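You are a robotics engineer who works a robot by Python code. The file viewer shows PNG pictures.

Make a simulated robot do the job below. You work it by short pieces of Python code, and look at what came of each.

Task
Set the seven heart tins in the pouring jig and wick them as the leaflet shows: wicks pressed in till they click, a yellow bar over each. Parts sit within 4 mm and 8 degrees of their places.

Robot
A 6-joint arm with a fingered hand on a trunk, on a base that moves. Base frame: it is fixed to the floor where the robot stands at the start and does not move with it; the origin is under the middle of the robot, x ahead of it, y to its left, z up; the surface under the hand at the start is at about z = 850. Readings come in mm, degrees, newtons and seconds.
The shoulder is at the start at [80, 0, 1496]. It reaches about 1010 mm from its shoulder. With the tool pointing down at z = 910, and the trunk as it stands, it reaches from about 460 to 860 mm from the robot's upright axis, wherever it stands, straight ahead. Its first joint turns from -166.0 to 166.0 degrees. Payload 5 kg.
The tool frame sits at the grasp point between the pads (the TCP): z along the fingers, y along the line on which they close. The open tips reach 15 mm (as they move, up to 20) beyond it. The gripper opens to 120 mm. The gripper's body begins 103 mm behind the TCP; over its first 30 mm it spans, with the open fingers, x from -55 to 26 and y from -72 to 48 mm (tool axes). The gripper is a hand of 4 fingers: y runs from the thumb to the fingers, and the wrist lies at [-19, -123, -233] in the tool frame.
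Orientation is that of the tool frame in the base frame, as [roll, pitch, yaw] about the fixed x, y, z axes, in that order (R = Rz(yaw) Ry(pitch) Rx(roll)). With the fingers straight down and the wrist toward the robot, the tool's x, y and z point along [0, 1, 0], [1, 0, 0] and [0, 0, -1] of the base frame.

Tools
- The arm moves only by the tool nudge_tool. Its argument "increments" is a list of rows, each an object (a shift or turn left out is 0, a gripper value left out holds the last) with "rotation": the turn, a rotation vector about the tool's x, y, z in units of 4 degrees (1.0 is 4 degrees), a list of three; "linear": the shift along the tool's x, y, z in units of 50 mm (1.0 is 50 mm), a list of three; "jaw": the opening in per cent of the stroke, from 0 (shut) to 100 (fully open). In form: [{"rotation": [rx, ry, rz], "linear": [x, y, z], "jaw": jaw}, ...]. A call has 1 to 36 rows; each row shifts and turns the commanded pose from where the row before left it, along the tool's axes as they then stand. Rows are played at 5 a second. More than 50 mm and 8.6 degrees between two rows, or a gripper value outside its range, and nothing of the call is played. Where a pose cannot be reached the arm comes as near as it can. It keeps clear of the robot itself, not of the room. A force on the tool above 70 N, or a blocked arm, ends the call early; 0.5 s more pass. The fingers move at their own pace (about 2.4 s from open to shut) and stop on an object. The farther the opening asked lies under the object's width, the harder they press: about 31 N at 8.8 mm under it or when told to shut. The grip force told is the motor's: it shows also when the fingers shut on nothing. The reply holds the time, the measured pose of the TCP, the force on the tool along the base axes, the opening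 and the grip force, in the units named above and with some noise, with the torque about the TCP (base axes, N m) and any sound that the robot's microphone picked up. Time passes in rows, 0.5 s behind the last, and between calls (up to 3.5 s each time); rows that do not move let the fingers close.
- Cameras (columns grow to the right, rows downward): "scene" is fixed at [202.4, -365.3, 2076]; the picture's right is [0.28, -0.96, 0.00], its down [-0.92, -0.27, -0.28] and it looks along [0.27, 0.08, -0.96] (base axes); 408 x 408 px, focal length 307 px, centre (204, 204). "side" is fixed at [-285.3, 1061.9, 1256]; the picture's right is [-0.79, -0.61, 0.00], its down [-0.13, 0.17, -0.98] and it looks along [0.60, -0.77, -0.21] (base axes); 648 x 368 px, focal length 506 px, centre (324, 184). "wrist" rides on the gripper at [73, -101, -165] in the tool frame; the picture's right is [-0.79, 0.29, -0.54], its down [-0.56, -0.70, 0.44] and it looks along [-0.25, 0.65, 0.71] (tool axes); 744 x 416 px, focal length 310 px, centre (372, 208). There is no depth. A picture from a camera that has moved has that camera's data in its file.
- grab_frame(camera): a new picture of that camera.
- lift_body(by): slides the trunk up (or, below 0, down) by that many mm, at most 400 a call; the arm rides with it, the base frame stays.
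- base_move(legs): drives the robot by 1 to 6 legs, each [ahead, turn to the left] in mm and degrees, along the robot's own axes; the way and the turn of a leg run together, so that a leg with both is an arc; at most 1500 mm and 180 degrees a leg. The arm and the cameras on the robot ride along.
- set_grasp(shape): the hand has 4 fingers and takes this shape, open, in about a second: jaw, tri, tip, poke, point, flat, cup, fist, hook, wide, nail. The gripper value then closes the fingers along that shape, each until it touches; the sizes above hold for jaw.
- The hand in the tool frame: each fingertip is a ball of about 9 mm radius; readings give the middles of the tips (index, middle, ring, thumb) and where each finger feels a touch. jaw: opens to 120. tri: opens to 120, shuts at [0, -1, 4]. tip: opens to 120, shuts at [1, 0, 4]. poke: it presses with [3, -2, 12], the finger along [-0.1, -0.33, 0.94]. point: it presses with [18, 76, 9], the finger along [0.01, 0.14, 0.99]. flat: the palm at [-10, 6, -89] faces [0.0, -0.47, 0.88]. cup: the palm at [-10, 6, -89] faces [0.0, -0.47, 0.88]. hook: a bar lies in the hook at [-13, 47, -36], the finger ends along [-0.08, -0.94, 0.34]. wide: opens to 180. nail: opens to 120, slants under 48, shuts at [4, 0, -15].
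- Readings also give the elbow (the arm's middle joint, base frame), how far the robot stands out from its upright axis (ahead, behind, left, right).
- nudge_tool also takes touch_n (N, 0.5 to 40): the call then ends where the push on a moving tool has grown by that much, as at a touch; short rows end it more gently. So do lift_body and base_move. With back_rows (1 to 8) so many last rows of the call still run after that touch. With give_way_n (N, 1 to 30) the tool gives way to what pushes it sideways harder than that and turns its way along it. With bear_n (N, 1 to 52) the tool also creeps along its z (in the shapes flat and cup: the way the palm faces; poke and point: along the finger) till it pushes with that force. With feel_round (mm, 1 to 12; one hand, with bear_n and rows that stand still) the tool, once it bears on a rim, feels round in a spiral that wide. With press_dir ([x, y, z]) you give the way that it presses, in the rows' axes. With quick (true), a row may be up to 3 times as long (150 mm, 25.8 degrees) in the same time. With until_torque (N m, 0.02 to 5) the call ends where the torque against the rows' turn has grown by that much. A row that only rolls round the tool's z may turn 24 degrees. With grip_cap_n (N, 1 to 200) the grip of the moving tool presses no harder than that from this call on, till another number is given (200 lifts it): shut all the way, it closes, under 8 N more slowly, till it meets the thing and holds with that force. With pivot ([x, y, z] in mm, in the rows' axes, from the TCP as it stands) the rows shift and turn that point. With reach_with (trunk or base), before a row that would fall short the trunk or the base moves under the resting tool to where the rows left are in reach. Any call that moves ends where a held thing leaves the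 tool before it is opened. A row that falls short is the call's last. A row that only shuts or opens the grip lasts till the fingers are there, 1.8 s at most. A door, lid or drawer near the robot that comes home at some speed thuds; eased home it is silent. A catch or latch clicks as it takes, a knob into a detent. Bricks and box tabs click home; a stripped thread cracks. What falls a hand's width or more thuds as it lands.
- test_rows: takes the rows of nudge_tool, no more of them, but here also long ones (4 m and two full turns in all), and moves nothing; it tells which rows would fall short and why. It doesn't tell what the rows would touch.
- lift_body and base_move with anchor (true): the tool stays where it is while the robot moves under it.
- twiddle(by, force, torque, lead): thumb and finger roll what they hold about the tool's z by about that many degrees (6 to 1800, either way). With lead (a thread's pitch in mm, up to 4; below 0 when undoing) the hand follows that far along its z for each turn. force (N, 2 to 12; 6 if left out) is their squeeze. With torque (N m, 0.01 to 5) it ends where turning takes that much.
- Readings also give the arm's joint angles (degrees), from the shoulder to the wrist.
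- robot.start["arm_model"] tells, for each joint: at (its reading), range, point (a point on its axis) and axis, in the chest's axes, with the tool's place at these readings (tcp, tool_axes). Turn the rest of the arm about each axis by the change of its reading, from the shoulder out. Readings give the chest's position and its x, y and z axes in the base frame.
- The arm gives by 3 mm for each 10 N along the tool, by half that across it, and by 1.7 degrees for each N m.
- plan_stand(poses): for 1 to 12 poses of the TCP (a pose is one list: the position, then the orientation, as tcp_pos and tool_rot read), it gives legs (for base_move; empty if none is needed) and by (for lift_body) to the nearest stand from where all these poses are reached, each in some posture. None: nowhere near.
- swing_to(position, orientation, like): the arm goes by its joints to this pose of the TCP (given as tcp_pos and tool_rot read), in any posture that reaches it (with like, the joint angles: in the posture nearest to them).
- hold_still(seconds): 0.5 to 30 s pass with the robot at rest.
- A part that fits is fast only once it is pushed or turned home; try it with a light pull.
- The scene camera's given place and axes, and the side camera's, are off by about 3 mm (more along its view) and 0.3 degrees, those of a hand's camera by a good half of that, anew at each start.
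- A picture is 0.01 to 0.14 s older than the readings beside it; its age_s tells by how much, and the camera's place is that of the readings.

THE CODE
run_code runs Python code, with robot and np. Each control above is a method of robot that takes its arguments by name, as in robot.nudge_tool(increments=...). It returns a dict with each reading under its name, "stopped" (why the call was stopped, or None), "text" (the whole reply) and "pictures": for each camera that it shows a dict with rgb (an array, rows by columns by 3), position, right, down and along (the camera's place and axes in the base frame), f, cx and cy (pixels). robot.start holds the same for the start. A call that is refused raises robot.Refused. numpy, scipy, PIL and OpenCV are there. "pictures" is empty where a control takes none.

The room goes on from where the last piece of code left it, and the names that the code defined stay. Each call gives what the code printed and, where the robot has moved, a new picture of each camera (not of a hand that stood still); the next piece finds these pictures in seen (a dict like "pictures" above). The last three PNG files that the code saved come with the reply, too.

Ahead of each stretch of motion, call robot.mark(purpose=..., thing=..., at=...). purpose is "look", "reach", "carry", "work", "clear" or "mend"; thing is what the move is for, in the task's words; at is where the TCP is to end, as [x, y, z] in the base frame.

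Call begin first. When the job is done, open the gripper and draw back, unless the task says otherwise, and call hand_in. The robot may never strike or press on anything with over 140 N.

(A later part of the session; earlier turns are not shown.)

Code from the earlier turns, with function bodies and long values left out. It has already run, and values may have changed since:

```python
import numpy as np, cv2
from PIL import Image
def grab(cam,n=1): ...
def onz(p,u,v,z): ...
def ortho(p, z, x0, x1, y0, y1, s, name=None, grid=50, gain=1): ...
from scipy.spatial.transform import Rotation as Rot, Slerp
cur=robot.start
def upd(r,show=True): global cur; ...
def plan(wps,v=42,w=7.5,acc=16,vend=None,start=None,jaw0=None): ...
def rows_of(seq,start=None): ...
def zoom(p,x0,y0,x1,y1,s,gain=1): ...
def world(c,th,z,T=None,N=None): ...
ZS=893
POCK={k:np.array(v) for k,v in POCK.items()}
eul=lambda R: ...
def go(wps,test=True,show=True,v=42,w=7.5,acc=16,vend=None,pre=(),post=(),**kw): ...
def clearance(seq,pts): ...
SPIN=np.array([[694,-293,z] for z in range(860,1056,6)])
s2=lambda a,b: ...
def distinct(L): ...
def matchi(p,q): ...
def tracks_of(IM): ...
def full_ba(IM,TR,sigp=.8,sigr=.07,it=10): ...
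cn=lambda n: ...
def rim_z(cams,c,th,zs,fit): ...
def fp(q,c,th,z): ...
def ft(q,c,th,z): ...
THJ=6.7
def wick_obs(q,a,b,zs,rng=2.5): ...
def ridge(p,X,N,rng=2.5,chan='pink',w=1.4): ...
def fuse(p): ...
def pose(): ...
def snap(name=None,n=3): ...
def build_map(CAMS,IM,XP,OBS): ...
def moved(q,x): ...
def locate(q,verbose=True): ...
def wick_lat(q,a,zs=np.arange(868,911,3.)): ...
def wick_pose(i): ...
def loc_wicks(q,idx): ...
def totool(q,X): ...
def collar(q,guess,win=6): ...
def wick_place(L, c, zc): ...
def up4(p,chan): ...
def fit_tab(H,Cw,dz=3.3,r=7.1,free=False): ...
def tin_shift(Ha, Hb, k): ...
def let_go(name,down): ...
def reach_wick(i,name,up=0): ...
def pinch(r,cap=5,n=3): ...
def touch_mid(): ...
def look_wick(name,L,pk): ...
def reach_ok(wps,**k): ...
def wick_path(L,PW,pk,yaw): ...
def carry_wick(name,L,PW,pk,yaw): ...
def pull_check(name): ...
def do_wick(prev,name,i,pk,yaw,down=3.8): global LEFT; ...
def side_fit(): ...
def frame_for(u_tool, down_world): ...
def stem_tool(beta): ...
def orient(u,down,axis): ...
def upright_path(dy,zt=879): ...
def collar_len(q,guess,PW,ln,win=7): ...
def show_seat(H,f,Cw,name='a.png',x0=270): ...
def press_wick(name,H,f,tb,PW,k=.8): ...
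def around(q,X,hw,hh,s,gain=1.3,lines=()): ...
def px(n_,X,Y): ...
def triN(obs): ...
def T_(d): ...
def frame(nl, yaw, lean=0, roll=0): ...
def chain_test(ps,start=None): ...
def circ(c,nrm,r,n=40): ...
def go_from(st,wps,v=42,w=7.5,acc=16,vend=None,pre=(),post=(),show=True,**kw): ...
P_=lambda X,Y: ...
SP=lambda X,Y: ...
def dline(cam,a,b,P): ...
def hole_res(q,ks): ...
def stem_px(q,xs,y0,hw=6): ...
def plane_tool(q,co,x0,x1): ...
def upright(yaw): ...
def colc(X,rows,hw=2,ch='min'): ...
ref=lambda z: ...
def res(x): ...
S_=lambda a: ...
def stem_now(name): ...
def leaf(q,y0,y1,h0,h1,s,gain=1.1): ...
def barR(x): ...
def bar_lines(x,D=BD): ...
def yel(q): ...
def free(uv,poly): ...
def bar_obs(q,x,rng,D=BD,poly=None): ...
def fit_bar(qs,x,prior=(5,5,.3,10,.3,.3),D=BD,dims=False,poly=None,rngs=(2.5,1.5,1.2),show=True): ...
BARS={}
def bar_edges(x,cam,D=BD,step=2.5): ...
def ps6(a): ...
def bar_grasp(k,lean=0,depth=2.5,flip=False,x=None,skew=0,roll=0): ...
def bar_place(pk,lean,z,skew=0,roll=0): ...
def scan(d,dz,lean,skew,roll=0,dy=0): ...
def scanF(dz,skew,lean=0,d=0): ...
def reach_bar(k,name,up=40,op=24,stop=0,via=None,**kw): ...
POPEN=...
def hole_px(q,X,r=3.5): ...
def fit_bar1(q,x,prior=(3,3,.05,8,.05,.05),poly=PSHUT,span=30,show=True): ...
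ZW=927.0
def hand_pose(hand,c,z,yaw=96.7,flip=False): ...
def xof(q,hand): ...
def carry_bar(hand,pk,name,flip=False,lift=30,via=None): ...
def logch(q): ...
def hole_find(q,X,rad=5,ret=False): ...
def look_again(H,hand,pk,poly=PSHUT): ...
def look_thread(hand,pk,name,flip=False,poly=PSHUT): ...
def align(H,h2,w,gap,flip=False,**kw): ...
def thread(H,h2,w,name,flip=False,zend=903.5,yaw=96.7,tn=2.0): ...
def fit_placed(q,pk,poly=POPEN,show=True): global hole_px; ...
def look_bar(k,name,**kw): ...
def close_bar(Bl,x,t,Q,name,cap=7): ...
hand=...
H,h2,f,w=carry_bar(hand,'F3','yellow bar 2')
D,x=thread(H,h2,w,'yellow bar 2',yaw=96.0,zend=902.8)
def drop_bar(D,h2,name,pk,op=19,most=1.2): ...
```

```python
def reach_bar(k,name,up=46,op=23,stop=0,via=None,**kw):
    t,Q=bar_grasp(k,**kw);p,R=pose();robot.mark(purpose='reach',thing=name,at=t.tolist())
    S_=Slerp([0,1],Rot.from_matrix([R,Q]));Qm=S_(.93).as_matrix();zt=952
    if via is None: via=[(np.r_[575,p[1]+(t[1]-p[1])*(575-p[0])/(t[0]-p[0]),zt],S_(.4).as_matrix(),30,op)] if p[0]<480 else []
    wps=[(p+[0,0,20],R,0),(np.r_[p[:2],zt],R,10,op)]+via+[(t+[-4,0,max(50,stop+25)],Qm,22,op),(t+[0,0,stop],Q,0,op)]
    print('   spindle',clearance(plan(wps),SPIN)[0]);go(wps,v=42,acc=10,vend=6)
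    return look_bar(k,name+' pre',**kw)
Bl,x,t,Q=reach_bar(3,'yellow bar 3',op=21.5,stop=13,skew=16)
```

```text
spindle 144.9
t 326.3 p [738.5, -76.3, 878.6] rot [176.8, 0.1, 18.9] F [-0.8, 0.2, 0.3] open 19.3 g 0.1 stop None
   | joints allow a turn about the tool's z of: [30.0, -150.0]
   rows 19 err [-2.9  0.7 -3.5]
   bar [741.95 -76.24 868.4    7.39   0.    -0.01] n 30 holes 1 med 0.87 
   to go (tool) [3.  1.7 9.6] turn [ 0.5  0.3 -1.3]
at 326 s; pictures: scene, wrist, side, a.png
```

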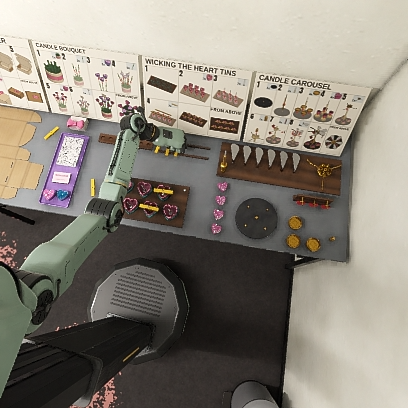

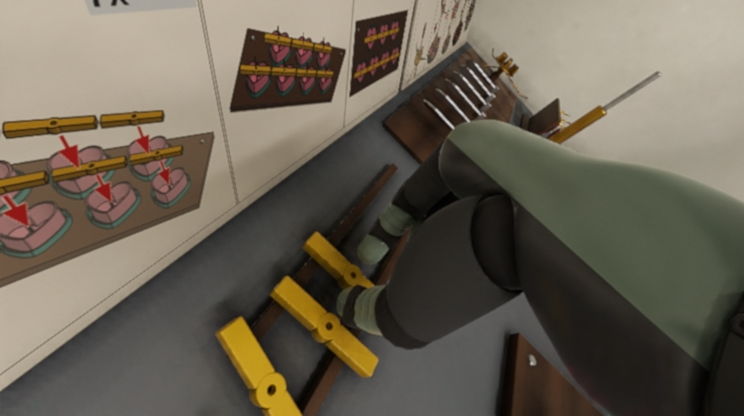

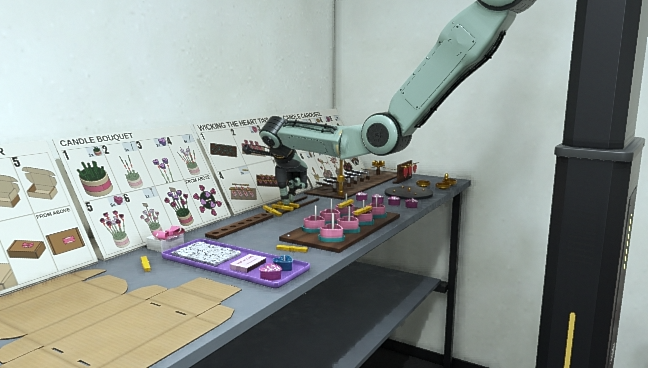

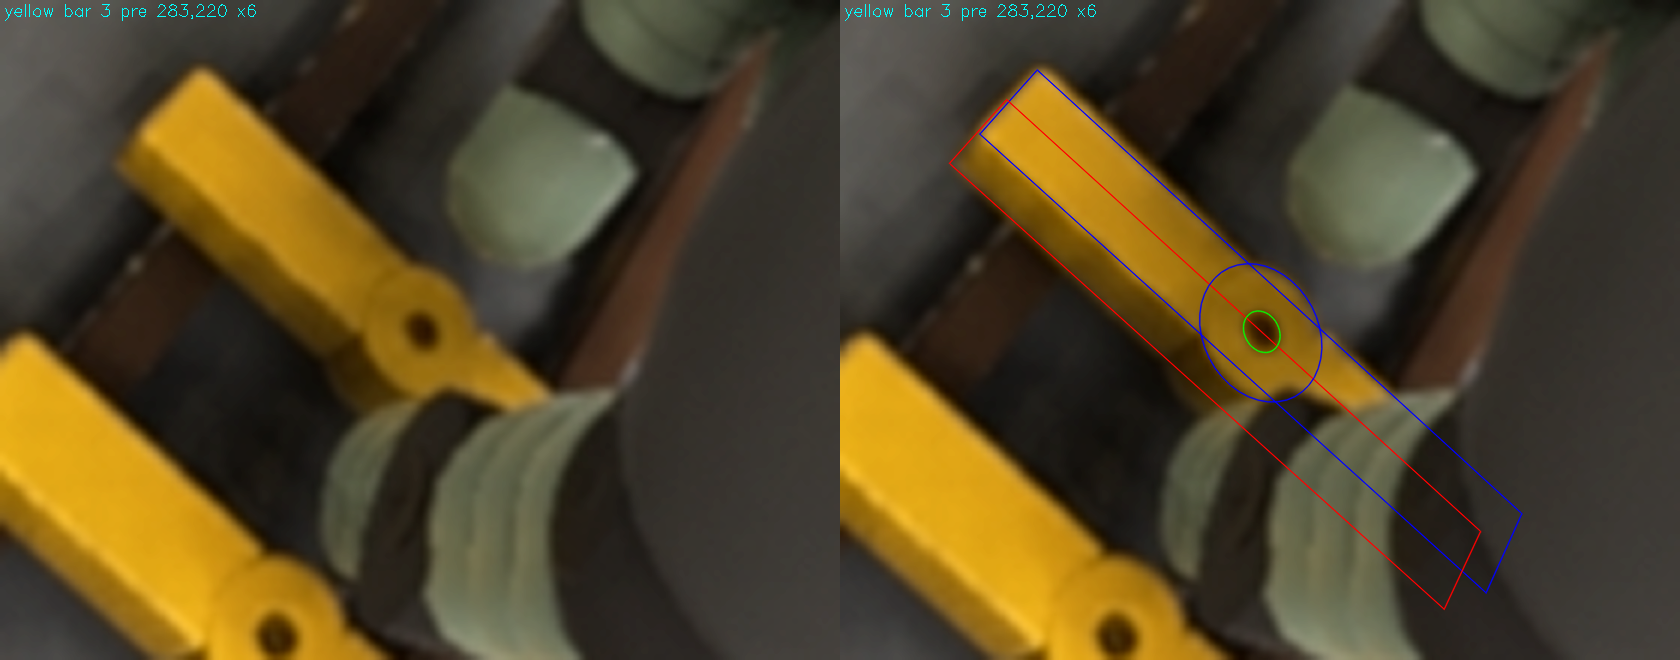

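```python
def close_bar(Bl,x,t,Q,name,cap=7):
    t_,R_=Bl['tcp'];d=t-t_;rows=[]
    if np.linalg.norm(d)>1.2:
        wps=([(t+[0,0,-d[2]*.6],Q,2)] if d[2]<-5 else [])+[(t,Q,0)];rows=rows_of(plan(wps,6,3,6,start=Bl['tcp']),start=Bl['tcp'])+[{}]
    upd(robot.nudge_tool(increments=rows+[{'jaw':0},{},{}],grip_cap_n=cap));print('   tips',cur['fingertips'][0],cur['fingertips'][3])
    G=snap(name+' grip',5);Gl=locate(G,False);xg=fit_bar1(Gl,x)
    t_,R_=Gl['tcp'];hand=(R_.T@(xg[:3]-t_),R_.T@barR(xg));print('   hole in tool',hand[0].round(2),'axes',eul(hand[1]),'turned',(xg[3]-x[3]).round(1))
    Image.fromarray(np.hstack([around(Gl,xg[:3],70,55,6,1.4),around(Gl,xg[:3],70,55,6,1.4,bar_lines(xg))])).save('b.png');return Gl,hand
def held_ok(hand): return touch_mid()[1]==2 and abs(hand[0][0]-1.2)<2 and abs(hand[0][1]+.6)<2 and cur['opening']>8
G,hand=close_bar(Bl,x,t,Q,'yellow bar 3')
if held_ok(hand): H,h2,f,w=carry_bar(hand,'F4','yellow bar 3');print(fit_placed(H,'F3'))
```

```text
t 328.9 p [742.8, -77.7, 869.9] rot [177.4, -0.2, 20.4] F [0.6, -0.1, 0.5] open 8.8 g 6.6 stop None
   | mean force: [-0.08, 0.05, 0.26]
   | touch: [[1.5, 8.2, 5.3], -, -, [0.9, -6.3, 4.3]]
   | joints allow a turn about the tool's z of: [30.0, -140.0]
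   tips [1.6, 14.8, 4.9] [0.3, -14.0, 3.2]
   bar [743.76 -77.43 868.4    7.69   0.    -0.02] n 24 holes 1 med 0.71 
   hole in tool [1.16 0.43 1.36] axes [-177.6   -1.    12.6] turned 0.3
t 333.4 p [459.2, -141.5, 943.9] rot [178.0, -0.5, 109.3] F [0.7, -0.3, -0.5] open 8.8 g 6.9 stop None
   | touch: [[1.7, 7.8, 4.2], -, -, [1.1, -6.3, 4.8]]
   | joints allow a turn about the tool's z of: [110.0, -30.0]
   rows 21 err [ 1.2 -1.9  2.5]
   bar [ 459.28 -139.75  942.51   95.78   -0.02    0.45] n 28 holes 1 med 0.53 
   hole r 2.04 n 17 score 42.2
   hole in tool [1.41 0.66 1.37] [-177.7   -1.    13.5]
   tin c [ 457.46 -139.92] th 7.56 z 893.0 n 48 rms 0.15 | stem lat -0.4 [-0.6, -0.6, -0.7, -0.7, -0.6, -0.6, -0.6, -0.5, -0.3, -0.3, -0.4, -0.4, -0.5, -0.5, -0.5, -0.4, -0.5, -0.4, -0.4] dir [-0.24 -0.97] | collar lat/along -0.4 -0.44 41
   hole - wick [ 1.91 -0.29] gap 7.5 bar yaw 95.8 tilt [-0.   0.4]
   bar [449.05 -56.5  901.01  93.1    0.01  -0.  ] n 55 holes 0 med 0.75 
[449.05376046 -56.50335669 901.00882968  93.10030525   0.00699365  -0.00240097]
at 333 s; pictures: scene, wrist, side, b.png, a.png
```

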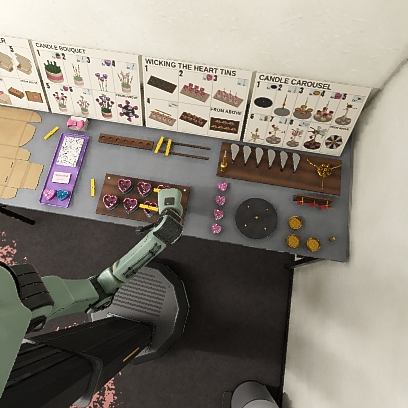

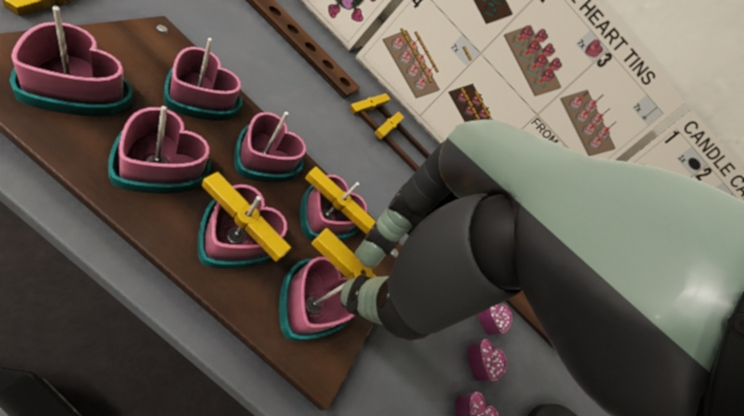

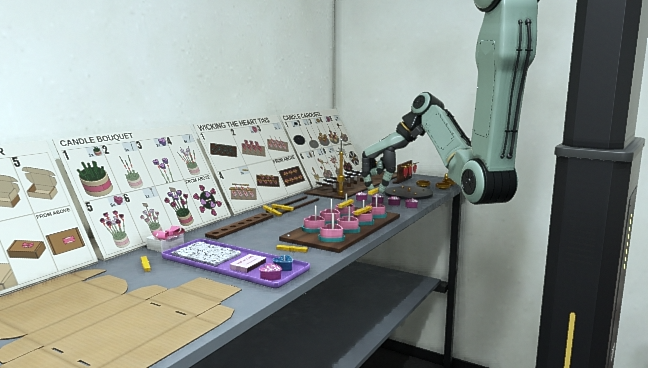

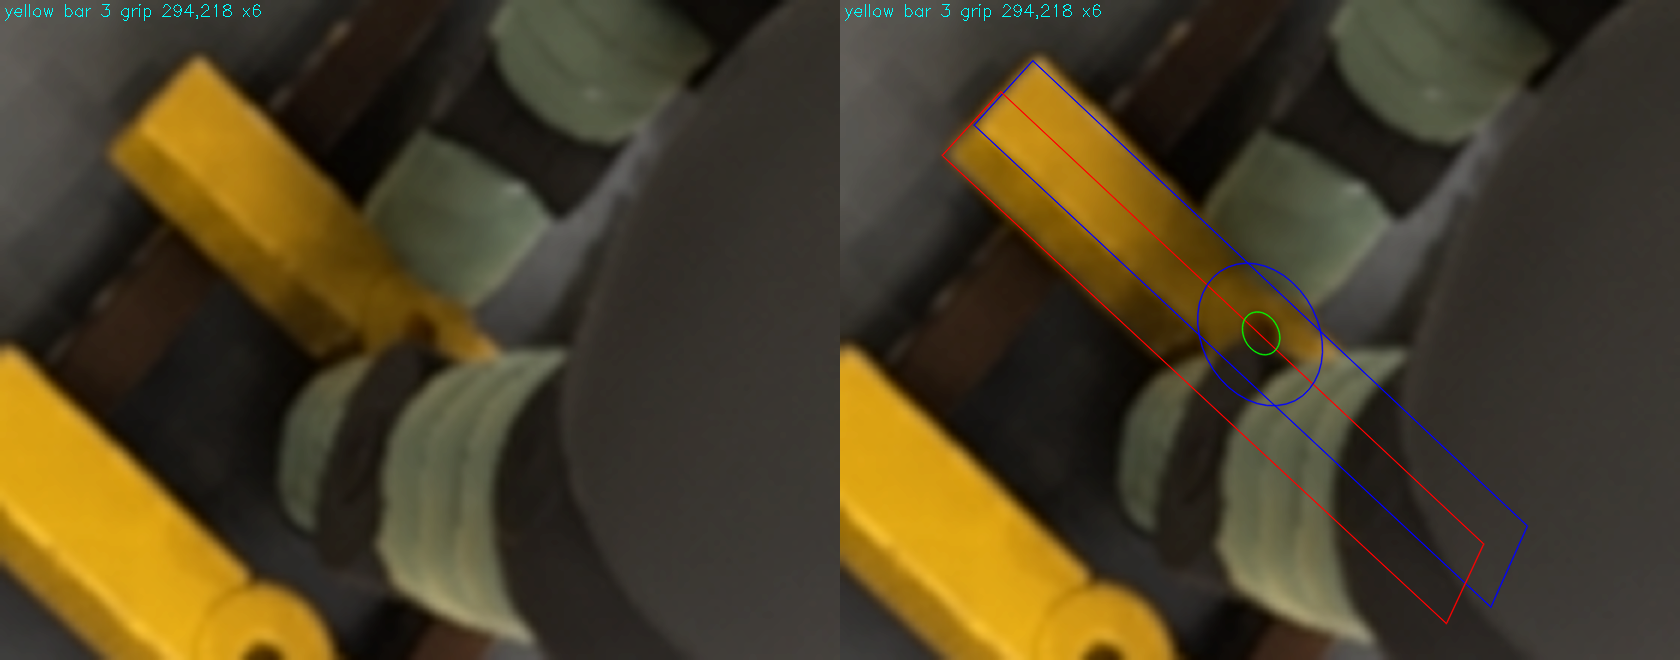

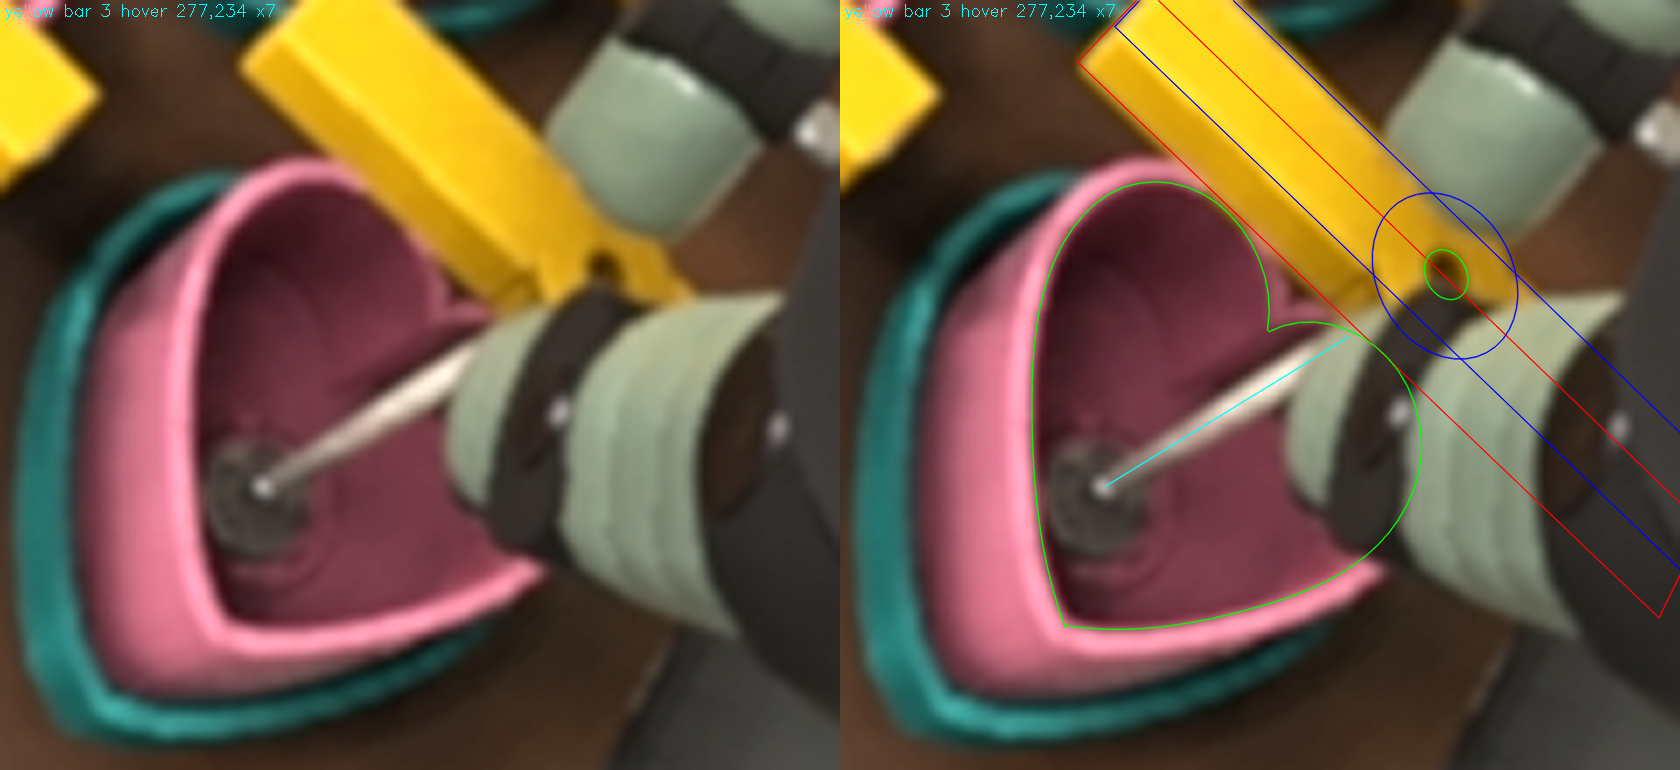

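```python
def thread(H,h2,w,name,flip=False,zend=904.3,yaw=96.7,tn=2.0):
    t1,Q1=hand_pose(h2,w,ZW+8.6,flip=flip,yaw=yaw);t2,Q2=hand_pose(h2,w,zend,flip=flip,yaw=yaw)
    robot.mark(purpose='carry',thing=name,at=t2.tolist());st=H['tcp']
    seq=plan([(t1+[0,0,2],Q1,1),(t1,Q1,0)],3.5,3,4,start=st)+[(t1-[0,0,d],Q1,None) for d in (1.5,3.8)]
    seq+=plan([(t2,Q2,0)],4.8,3,6,1.5,start=seq[-1][:2]);rows=rows_of(seq,start=st)
    assert 'every row' in robot.test_rows(increments=rows)['text']
    upd(robot.nudge_tool(increments=rows,touch_n=tn));D=snap(name+' down',5);x=xof(D,h2);print('   rows',len(rows),'bar bottom z',(x[2]-8).round(1))
    Image.fromarray(np.hstack([around(D,x[:3]-[0,0,10],60,55,7,1.4),around(D,x[:3]-[0,0,10],60,55,7,1.4,bar_lines(x))])).save('a.png');return D,x
D,x=thread(H,h2,w,'yellow bar 3',yaw=98)
```

```text
t 336.6 p [457.2, -140.6, 906.4] rot [177.5, -0.5, 111.4] F [-0.4, 0.9, -0.1] open 8.8 g 7.4 stop stopped in row 13: the force on the tool changed by as much as was asked; the commanded pose now lies on the row's line, as far along as the tool got
   | touch: [[1.1, 8.1, 4.8], -, -, [0.8, -6.2, 4.2]]
   | joints allow a turn about the tool's z of: [120.0, -40.0]
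   | stopped in row 13: the force on the tool changed by as much as was asked; the commanded pose now lies on the row's line, as far along as the tool got
   rows 13 bar bottom z 897.5
at 337 s; pictures: scene, wrist, side, a.png
```

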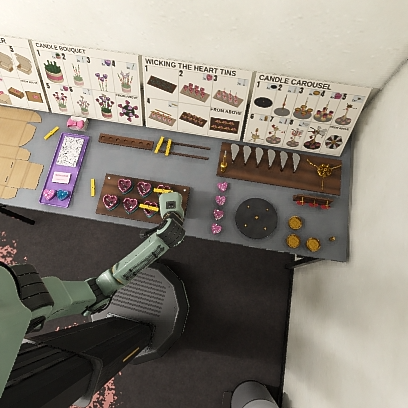

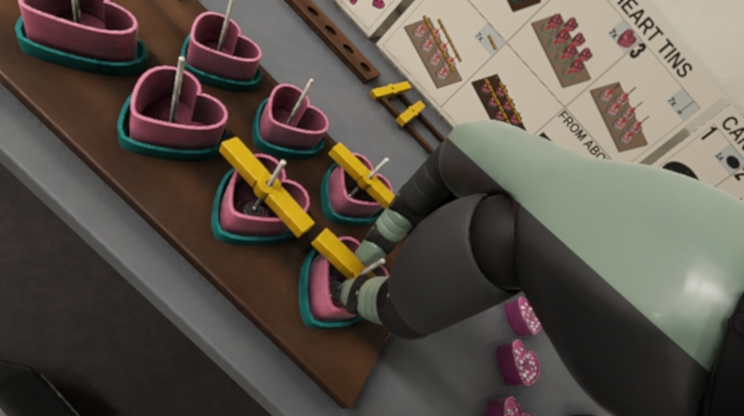

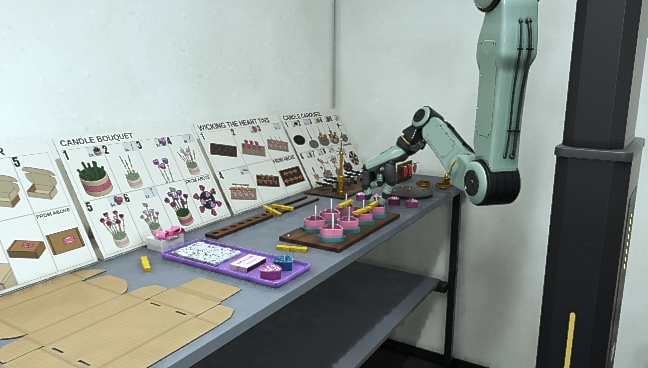

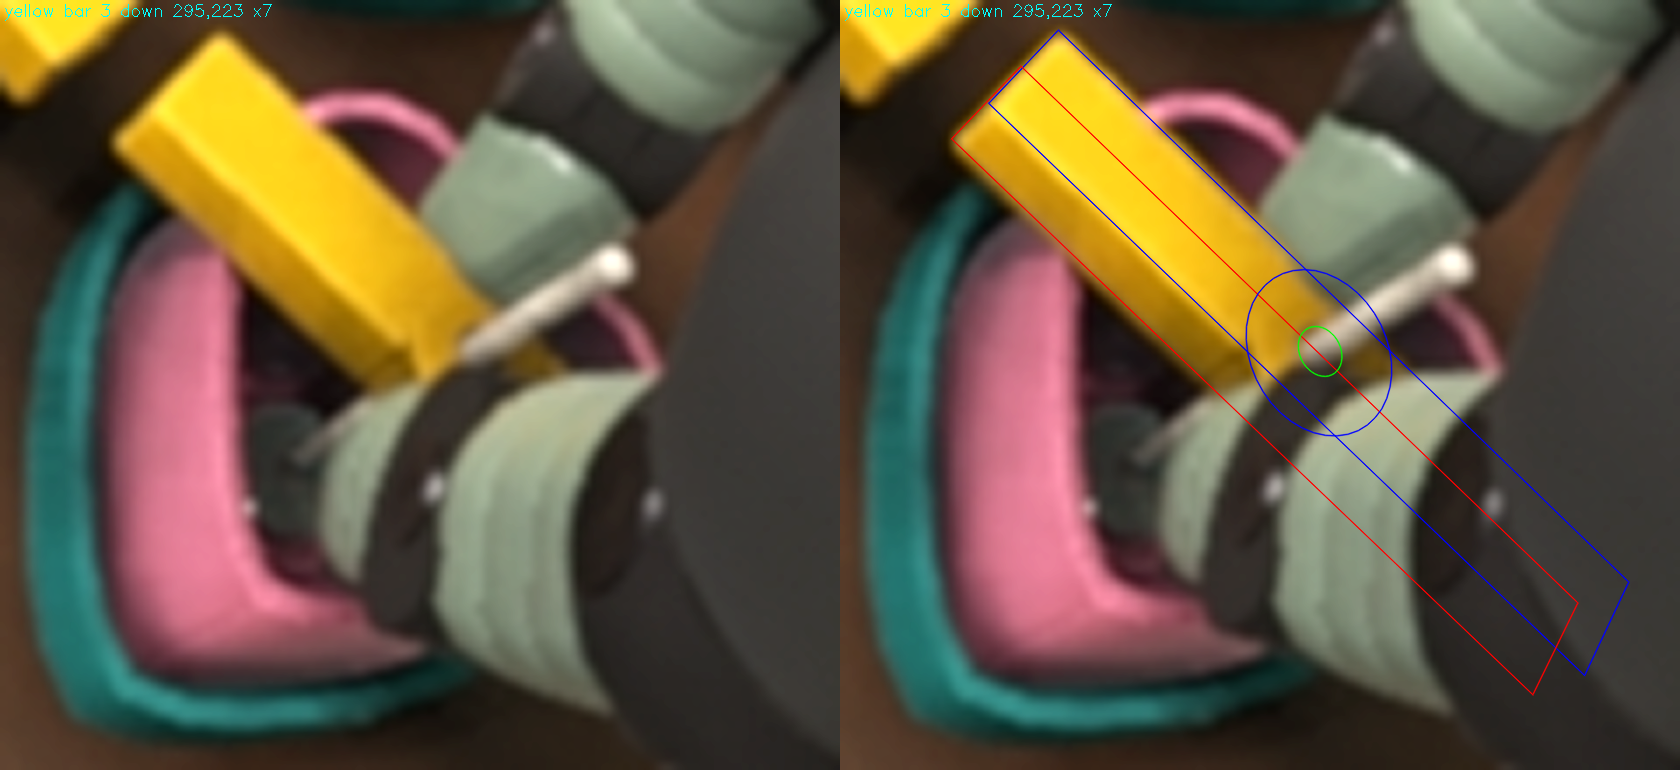

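```python
def drop_bar(D,name,pk,op=19):
    t_,R_=D['tcp'];robot.mark(purpose='clear',thing=name,at=(t_+[0,0,40]).tolist())
    upd(robot.nudge_tool(increments=[{'jaw':op/1.2},{}]))
    E=snap(name+' free',5);y=fit_placed(E,pk)
    Image.fromarray(np.hstack([around(E,y[:3]-[0,0,10],60,55,7,1.4),around(E,y[:3]-[0,0,10],60,55,7,1.4,bar_lines(y)+[(world(POCK[pk],THJ,ZS)[0],(0,255,0))])])).save('c.png');return E,y
E,y=drop_bar(D,'yellow bar 3','F4')
if abs(y[3]-96.7)<6: Bl,x,t,Q=reach_bar(2,'yellow bar 4',op=23,stop=0,skew=16)
```

```text
t 338.3 p [457.2, -140.7, 906.1] rot [177.5, -0.5, 111.4] F [0.1, 0.7, 0.8] open 20.9 g 0.8 stop None
   | mean force: [0.41, 0.53, 1.22]
   | touch: [[1.7, 8.6, 5.3], -, -, [0.4, -5.6, 3.9]]
   | joints allow a turn about the tool's z of: [120.0, -40.0]
   bar [ 459.59 -139.53  901.     94.2     0.     -0.01] n 28 holes 0 med 0.75 
   spindle 149.0
t 342.6 p [730.4, -38.0, 868.9] rot [177.2, -0.1, 19.2] F [-0.3, -0.7, -0.1] open 23.2 g 0.1 stop None
   | touch: [-, -, -, [-6.4, -27.2, 10.8]]
   | joints allow a turn about the tool's z of: [30.0, -150.0]
   rows 19 err [-1.9  2.2 -0.6]
   bar [731.99 -38.46 868.41   6.75   0.    -0.01] n 32 holes 1 med 0.9 
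   to go (tool) [ 1.1  2.6 -0.2] turn [ 0.1 -0.  -0.4]
at 343 s; pictures: scene, wrist, side, c.png, a.png
```

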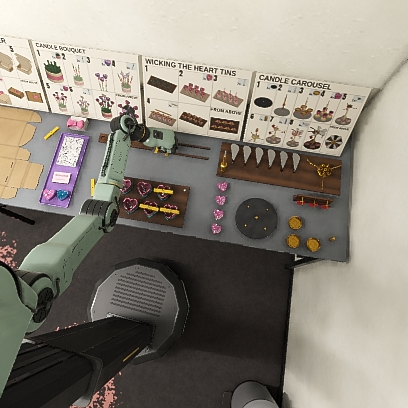

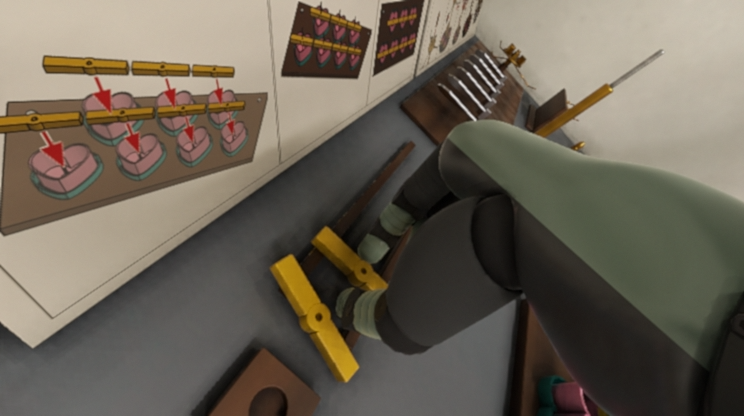

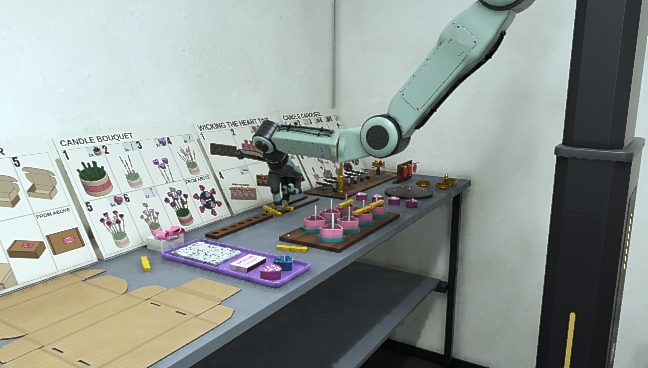

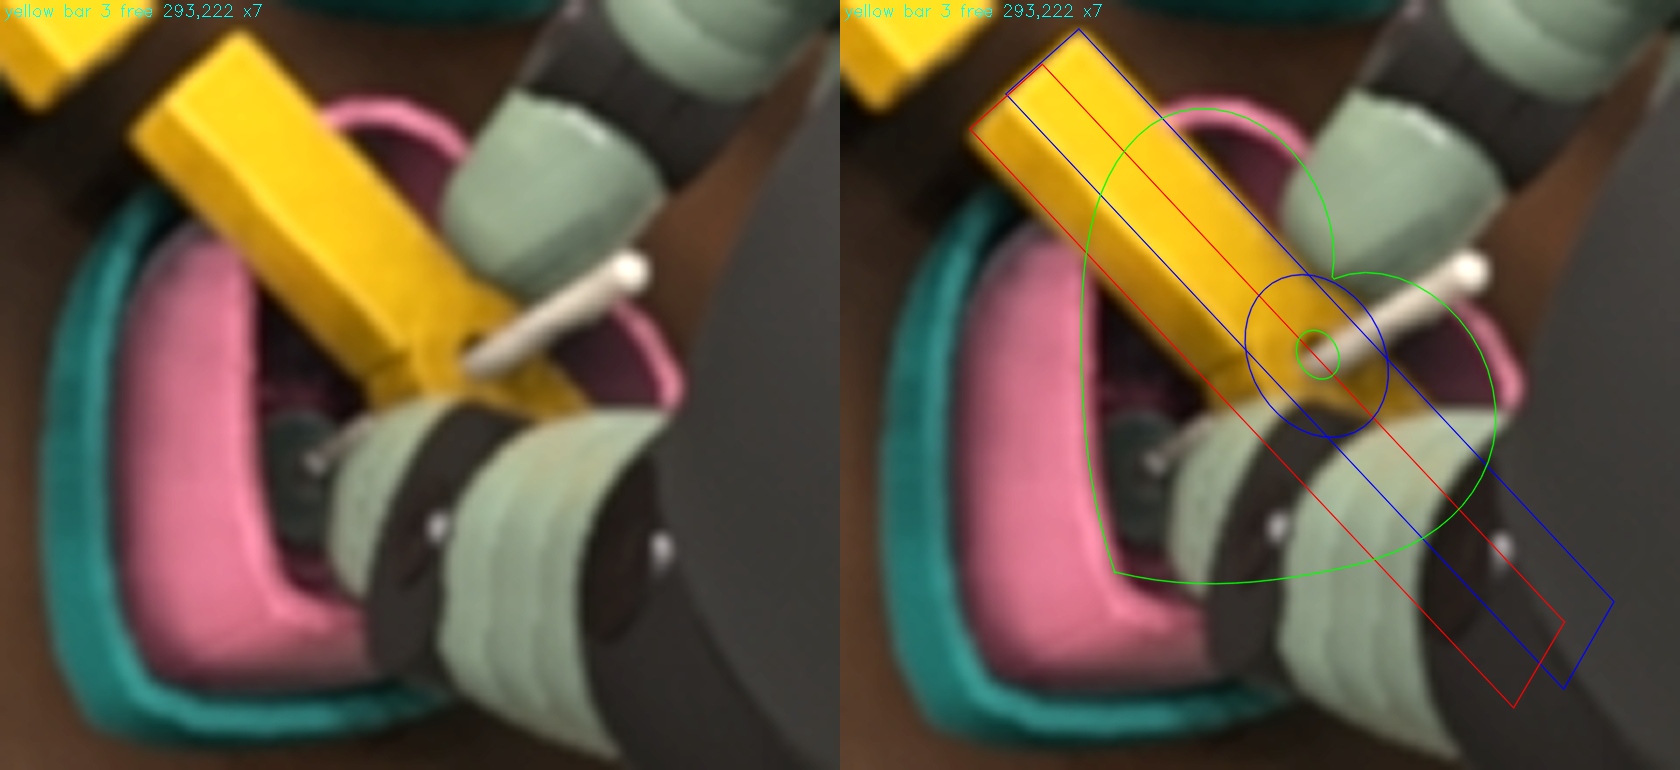

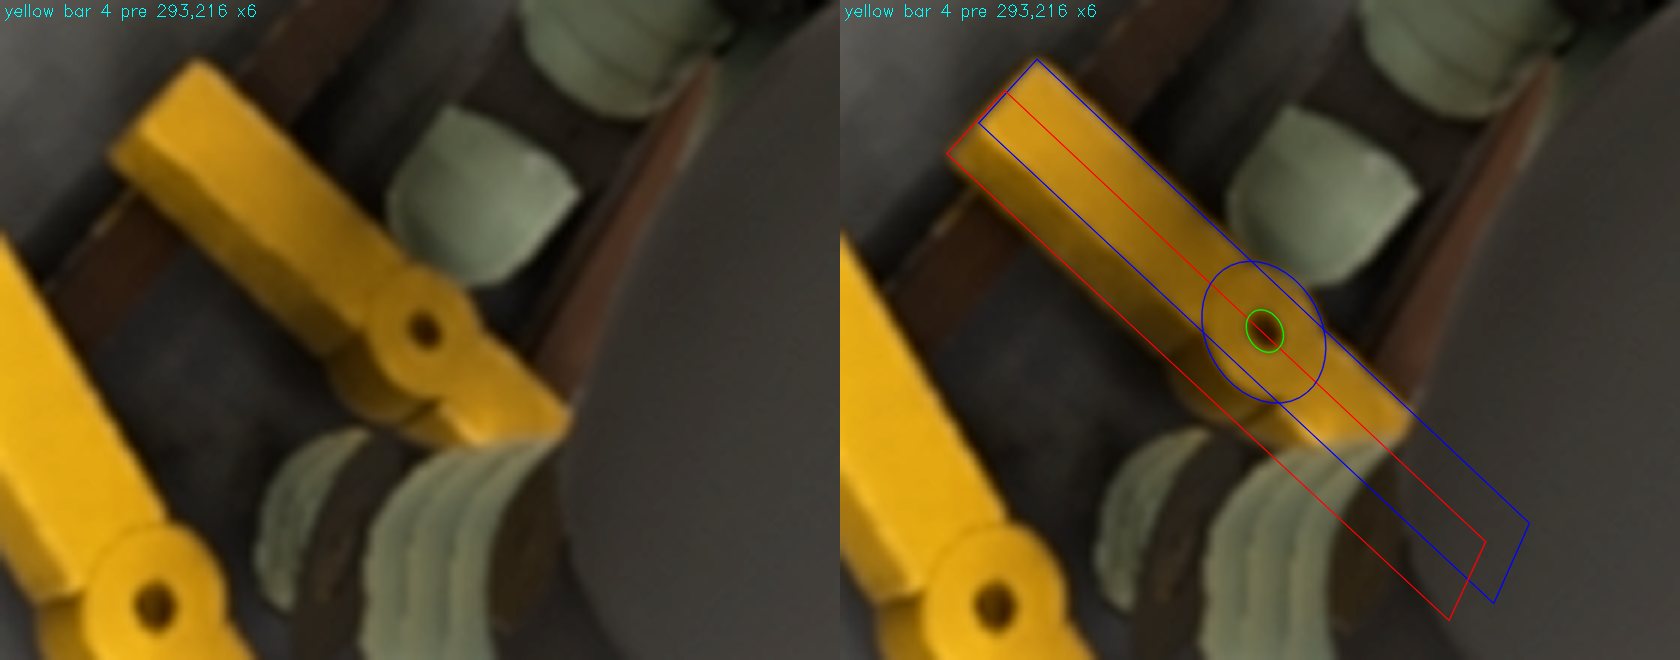

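```python
G,hand=close_bar(Bl,x,t+[.4,0,0],Q,'yellow bar 4')
if held_ok(hand): H,h2,f,w=carry_bar(hand,'B2','yellow bar 4')
```

```text
t 345.0 p [733.1, -40.1, 869.6] rot [177.1, -0.2, 19.8] F [0.0, 0.2, 0.5] open 10.8 g 7.3 stop None
   | mean force: [-0.13, -0.03, -0.32]
   | touch: [[2.7, 6.9, 3.4], -, -, [1.3, -6.5, 3.7]]
   | joints allow a turn about the tool's z of: [30.0, -150.0]
   tips [1.6, 13.7, 5.3] [-0.2, -14.8, 3.1]
   bar [732.83 -40.37 868.42   8.6    0.    -0.02] n 26 holes 1 med 0.61 
   hole in tool [0.49 0.24 1.33] axes [-177.3   -0.7   11.1] turned 1.8
t 347.9 p [602.0, -21.4, 936.4] rot [177.0, -0.2, 74.9] F [0.0, -0.8, 0.2] open 0.0 g 2.3 stop stopped in row 13: the held thing left the tool; the commanded pose is now the measured one
   | joints allow a turn about the tool's z of: [70.0, -110.0]
   | heard: thud
   | stopped in row 13: the held thing left the tool; the commanded pose is now the measured one
   rows 21 err [ 81.3 -13.6  -4.8]
   bar [601.62 -21.05 935.15  54.74   0.16  -0.16] n 0 holes 0 med 0.0 
   hole in tool [0.49 0.24 1.33] [-177.5   -1.1   20.1]
Traceback (most recent call last):
  File "code151", line 13, in carry_bar
    return look_thread(hand,pk,name+' hover',flip)
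  File "code152", line 33, in look_thread
    def look_thread(hand,pk,name,flip=False,poly=PSHUT): return look_again(snap(name,6),hand,pk,poly)
                                                                ~~~~~~~~~~^^^^^^^^^^^^^^^^^^^^^^^^^^^
  File "code152", line 28, in look_again
    L,uvc,sc=collar(H,totool(H,np.r_[f['c'],870.4]),3);cw=(t_+R_@L)[:2]-f['c']
             ~~~~~~^^^^^^^^^^^^^^^^^^^^^^^^^^^^^^^^^^^
  File "code69", line 6, in collar
    x0,y0=int((u0-win)*4),int((v0-win)*4);W=U[y0:y0+8*win,x0:x0+8*win];j=np.unravel_index(W.argmax(),W.shape)
                                                                                          ~~~~~~~~^^
ValueError: attempt to get argmax of an empty sequence
at 348 s; pictures: scene, wrist, side, b.png
```

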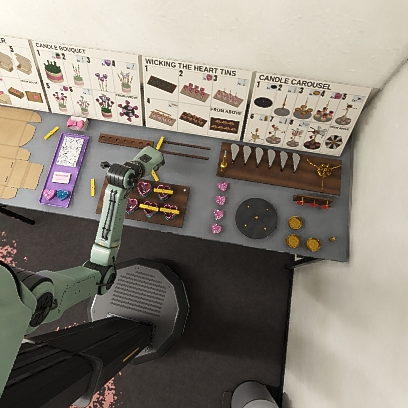

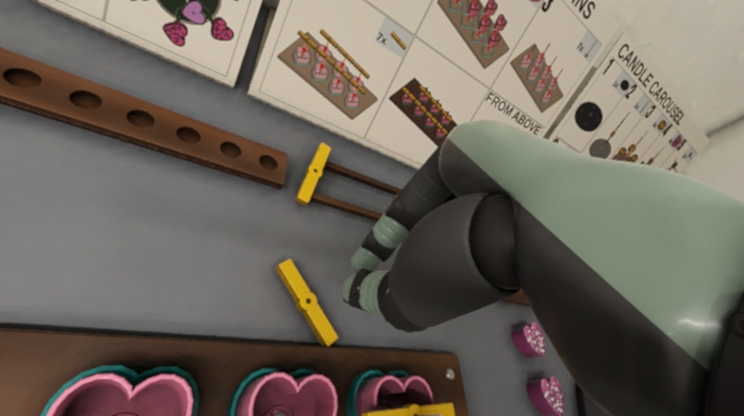

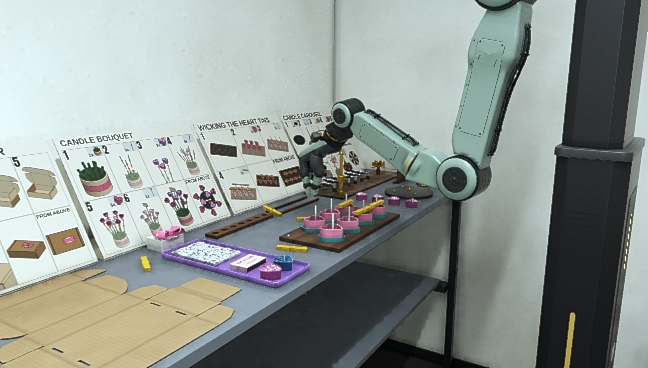

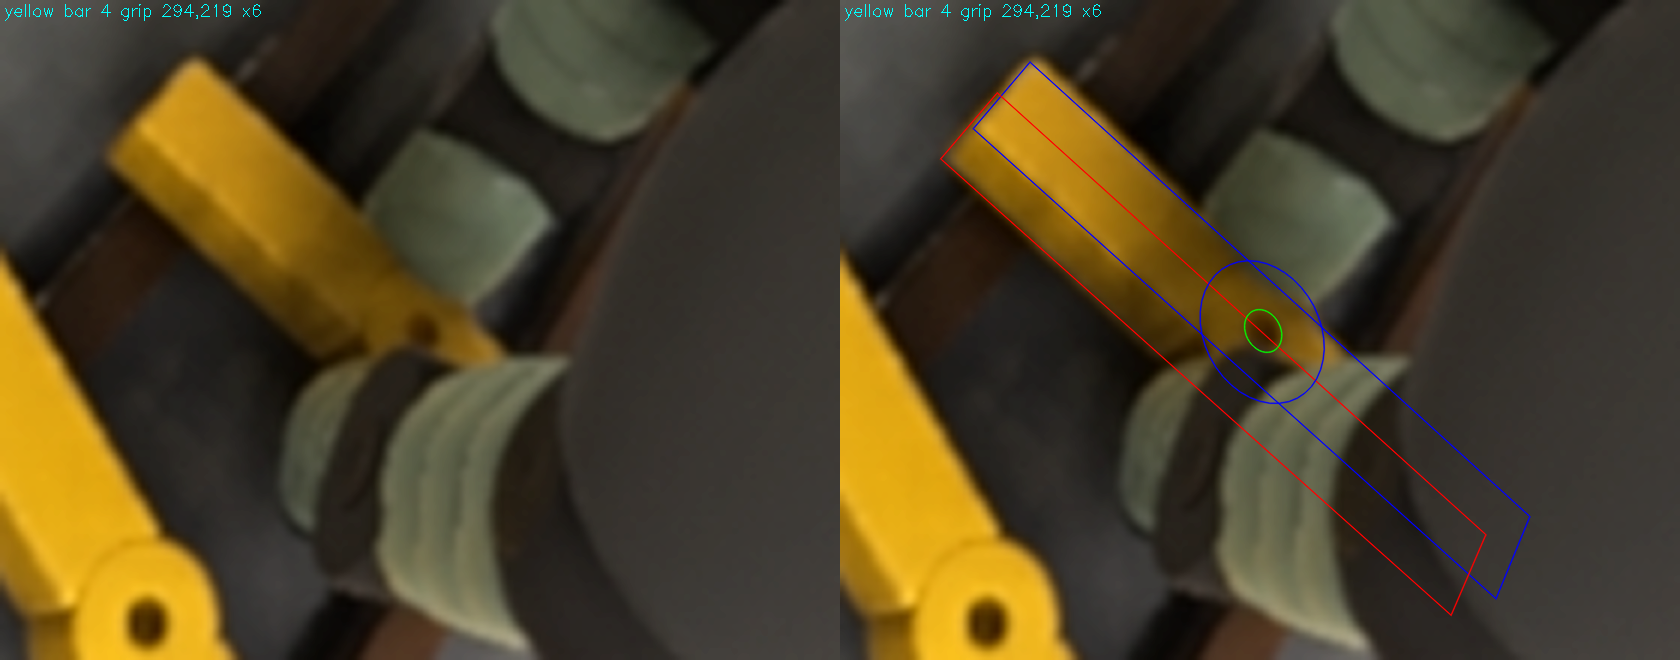

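```python
M1=snap('bar dropped',6);M1l=locate(M1)
c_=onz(M1l,308,301,858.4);e1,e2=onz(M1l,285,262,858.4),onz(M1l,331,341,858.4);yw=np.degrees(np.arctan2(*(e1-e2)[[1,0]]));print(c_,yw,np.linalg.norm(e1-e2))
BARS[8]=fit_bar1(M1l,np.r_[c_,yw,0,0],poly=POPEN,span=6);fit_bar1(M1l,BARS[8],prior=(3,3,3,8,8,8),poly=POPEN,span=0);hole_find(M1l,BARS[8][:3],ret=True)
print(fit_bar1(M1l,BARS[1],poly=POPEN,span=3))
Image.fromarray(np.hstack([around(M1l,BARS[8][:3],55,55,7,1.2),ortho(M1l,863,540,660,-70,50,6.42,grid=20,gain=1.2)[:770]])).save('a.png')
Sx=grab('scene',5);Image.fromarray(zoom(Sx,85,120,215,235,9,1.1)).save('b.png')
```

```text
locate 20 [ 0.21  0.78  0.94 -0.01 -0.05 -0.01] sd [0.18 0.18 0.29] med 0.26
[604.80817037 -14.73358599 858.4       ] 43.43240087128845 74.09297599361135
   bar [604.87 -15.12 858.41  44.49   0.    -0.01] n 56 holes 1 med 0.65 
   bar [604.84 -15.11 858.49  44.39  -0.17  -2.94] n 56 holes 1 med 0.5 
   hole r 1.96 n 24 score 49.1
   bar [735.07   4.06 865.8   -6.31   8.29  -0.  ] n 47 holes 1 med 0.75 
[735.06796554   4.06390601 865.80128627  -6.30628662   8.29159714  -0.00283531]
at 348 s; pictures: a.png, b.png
```

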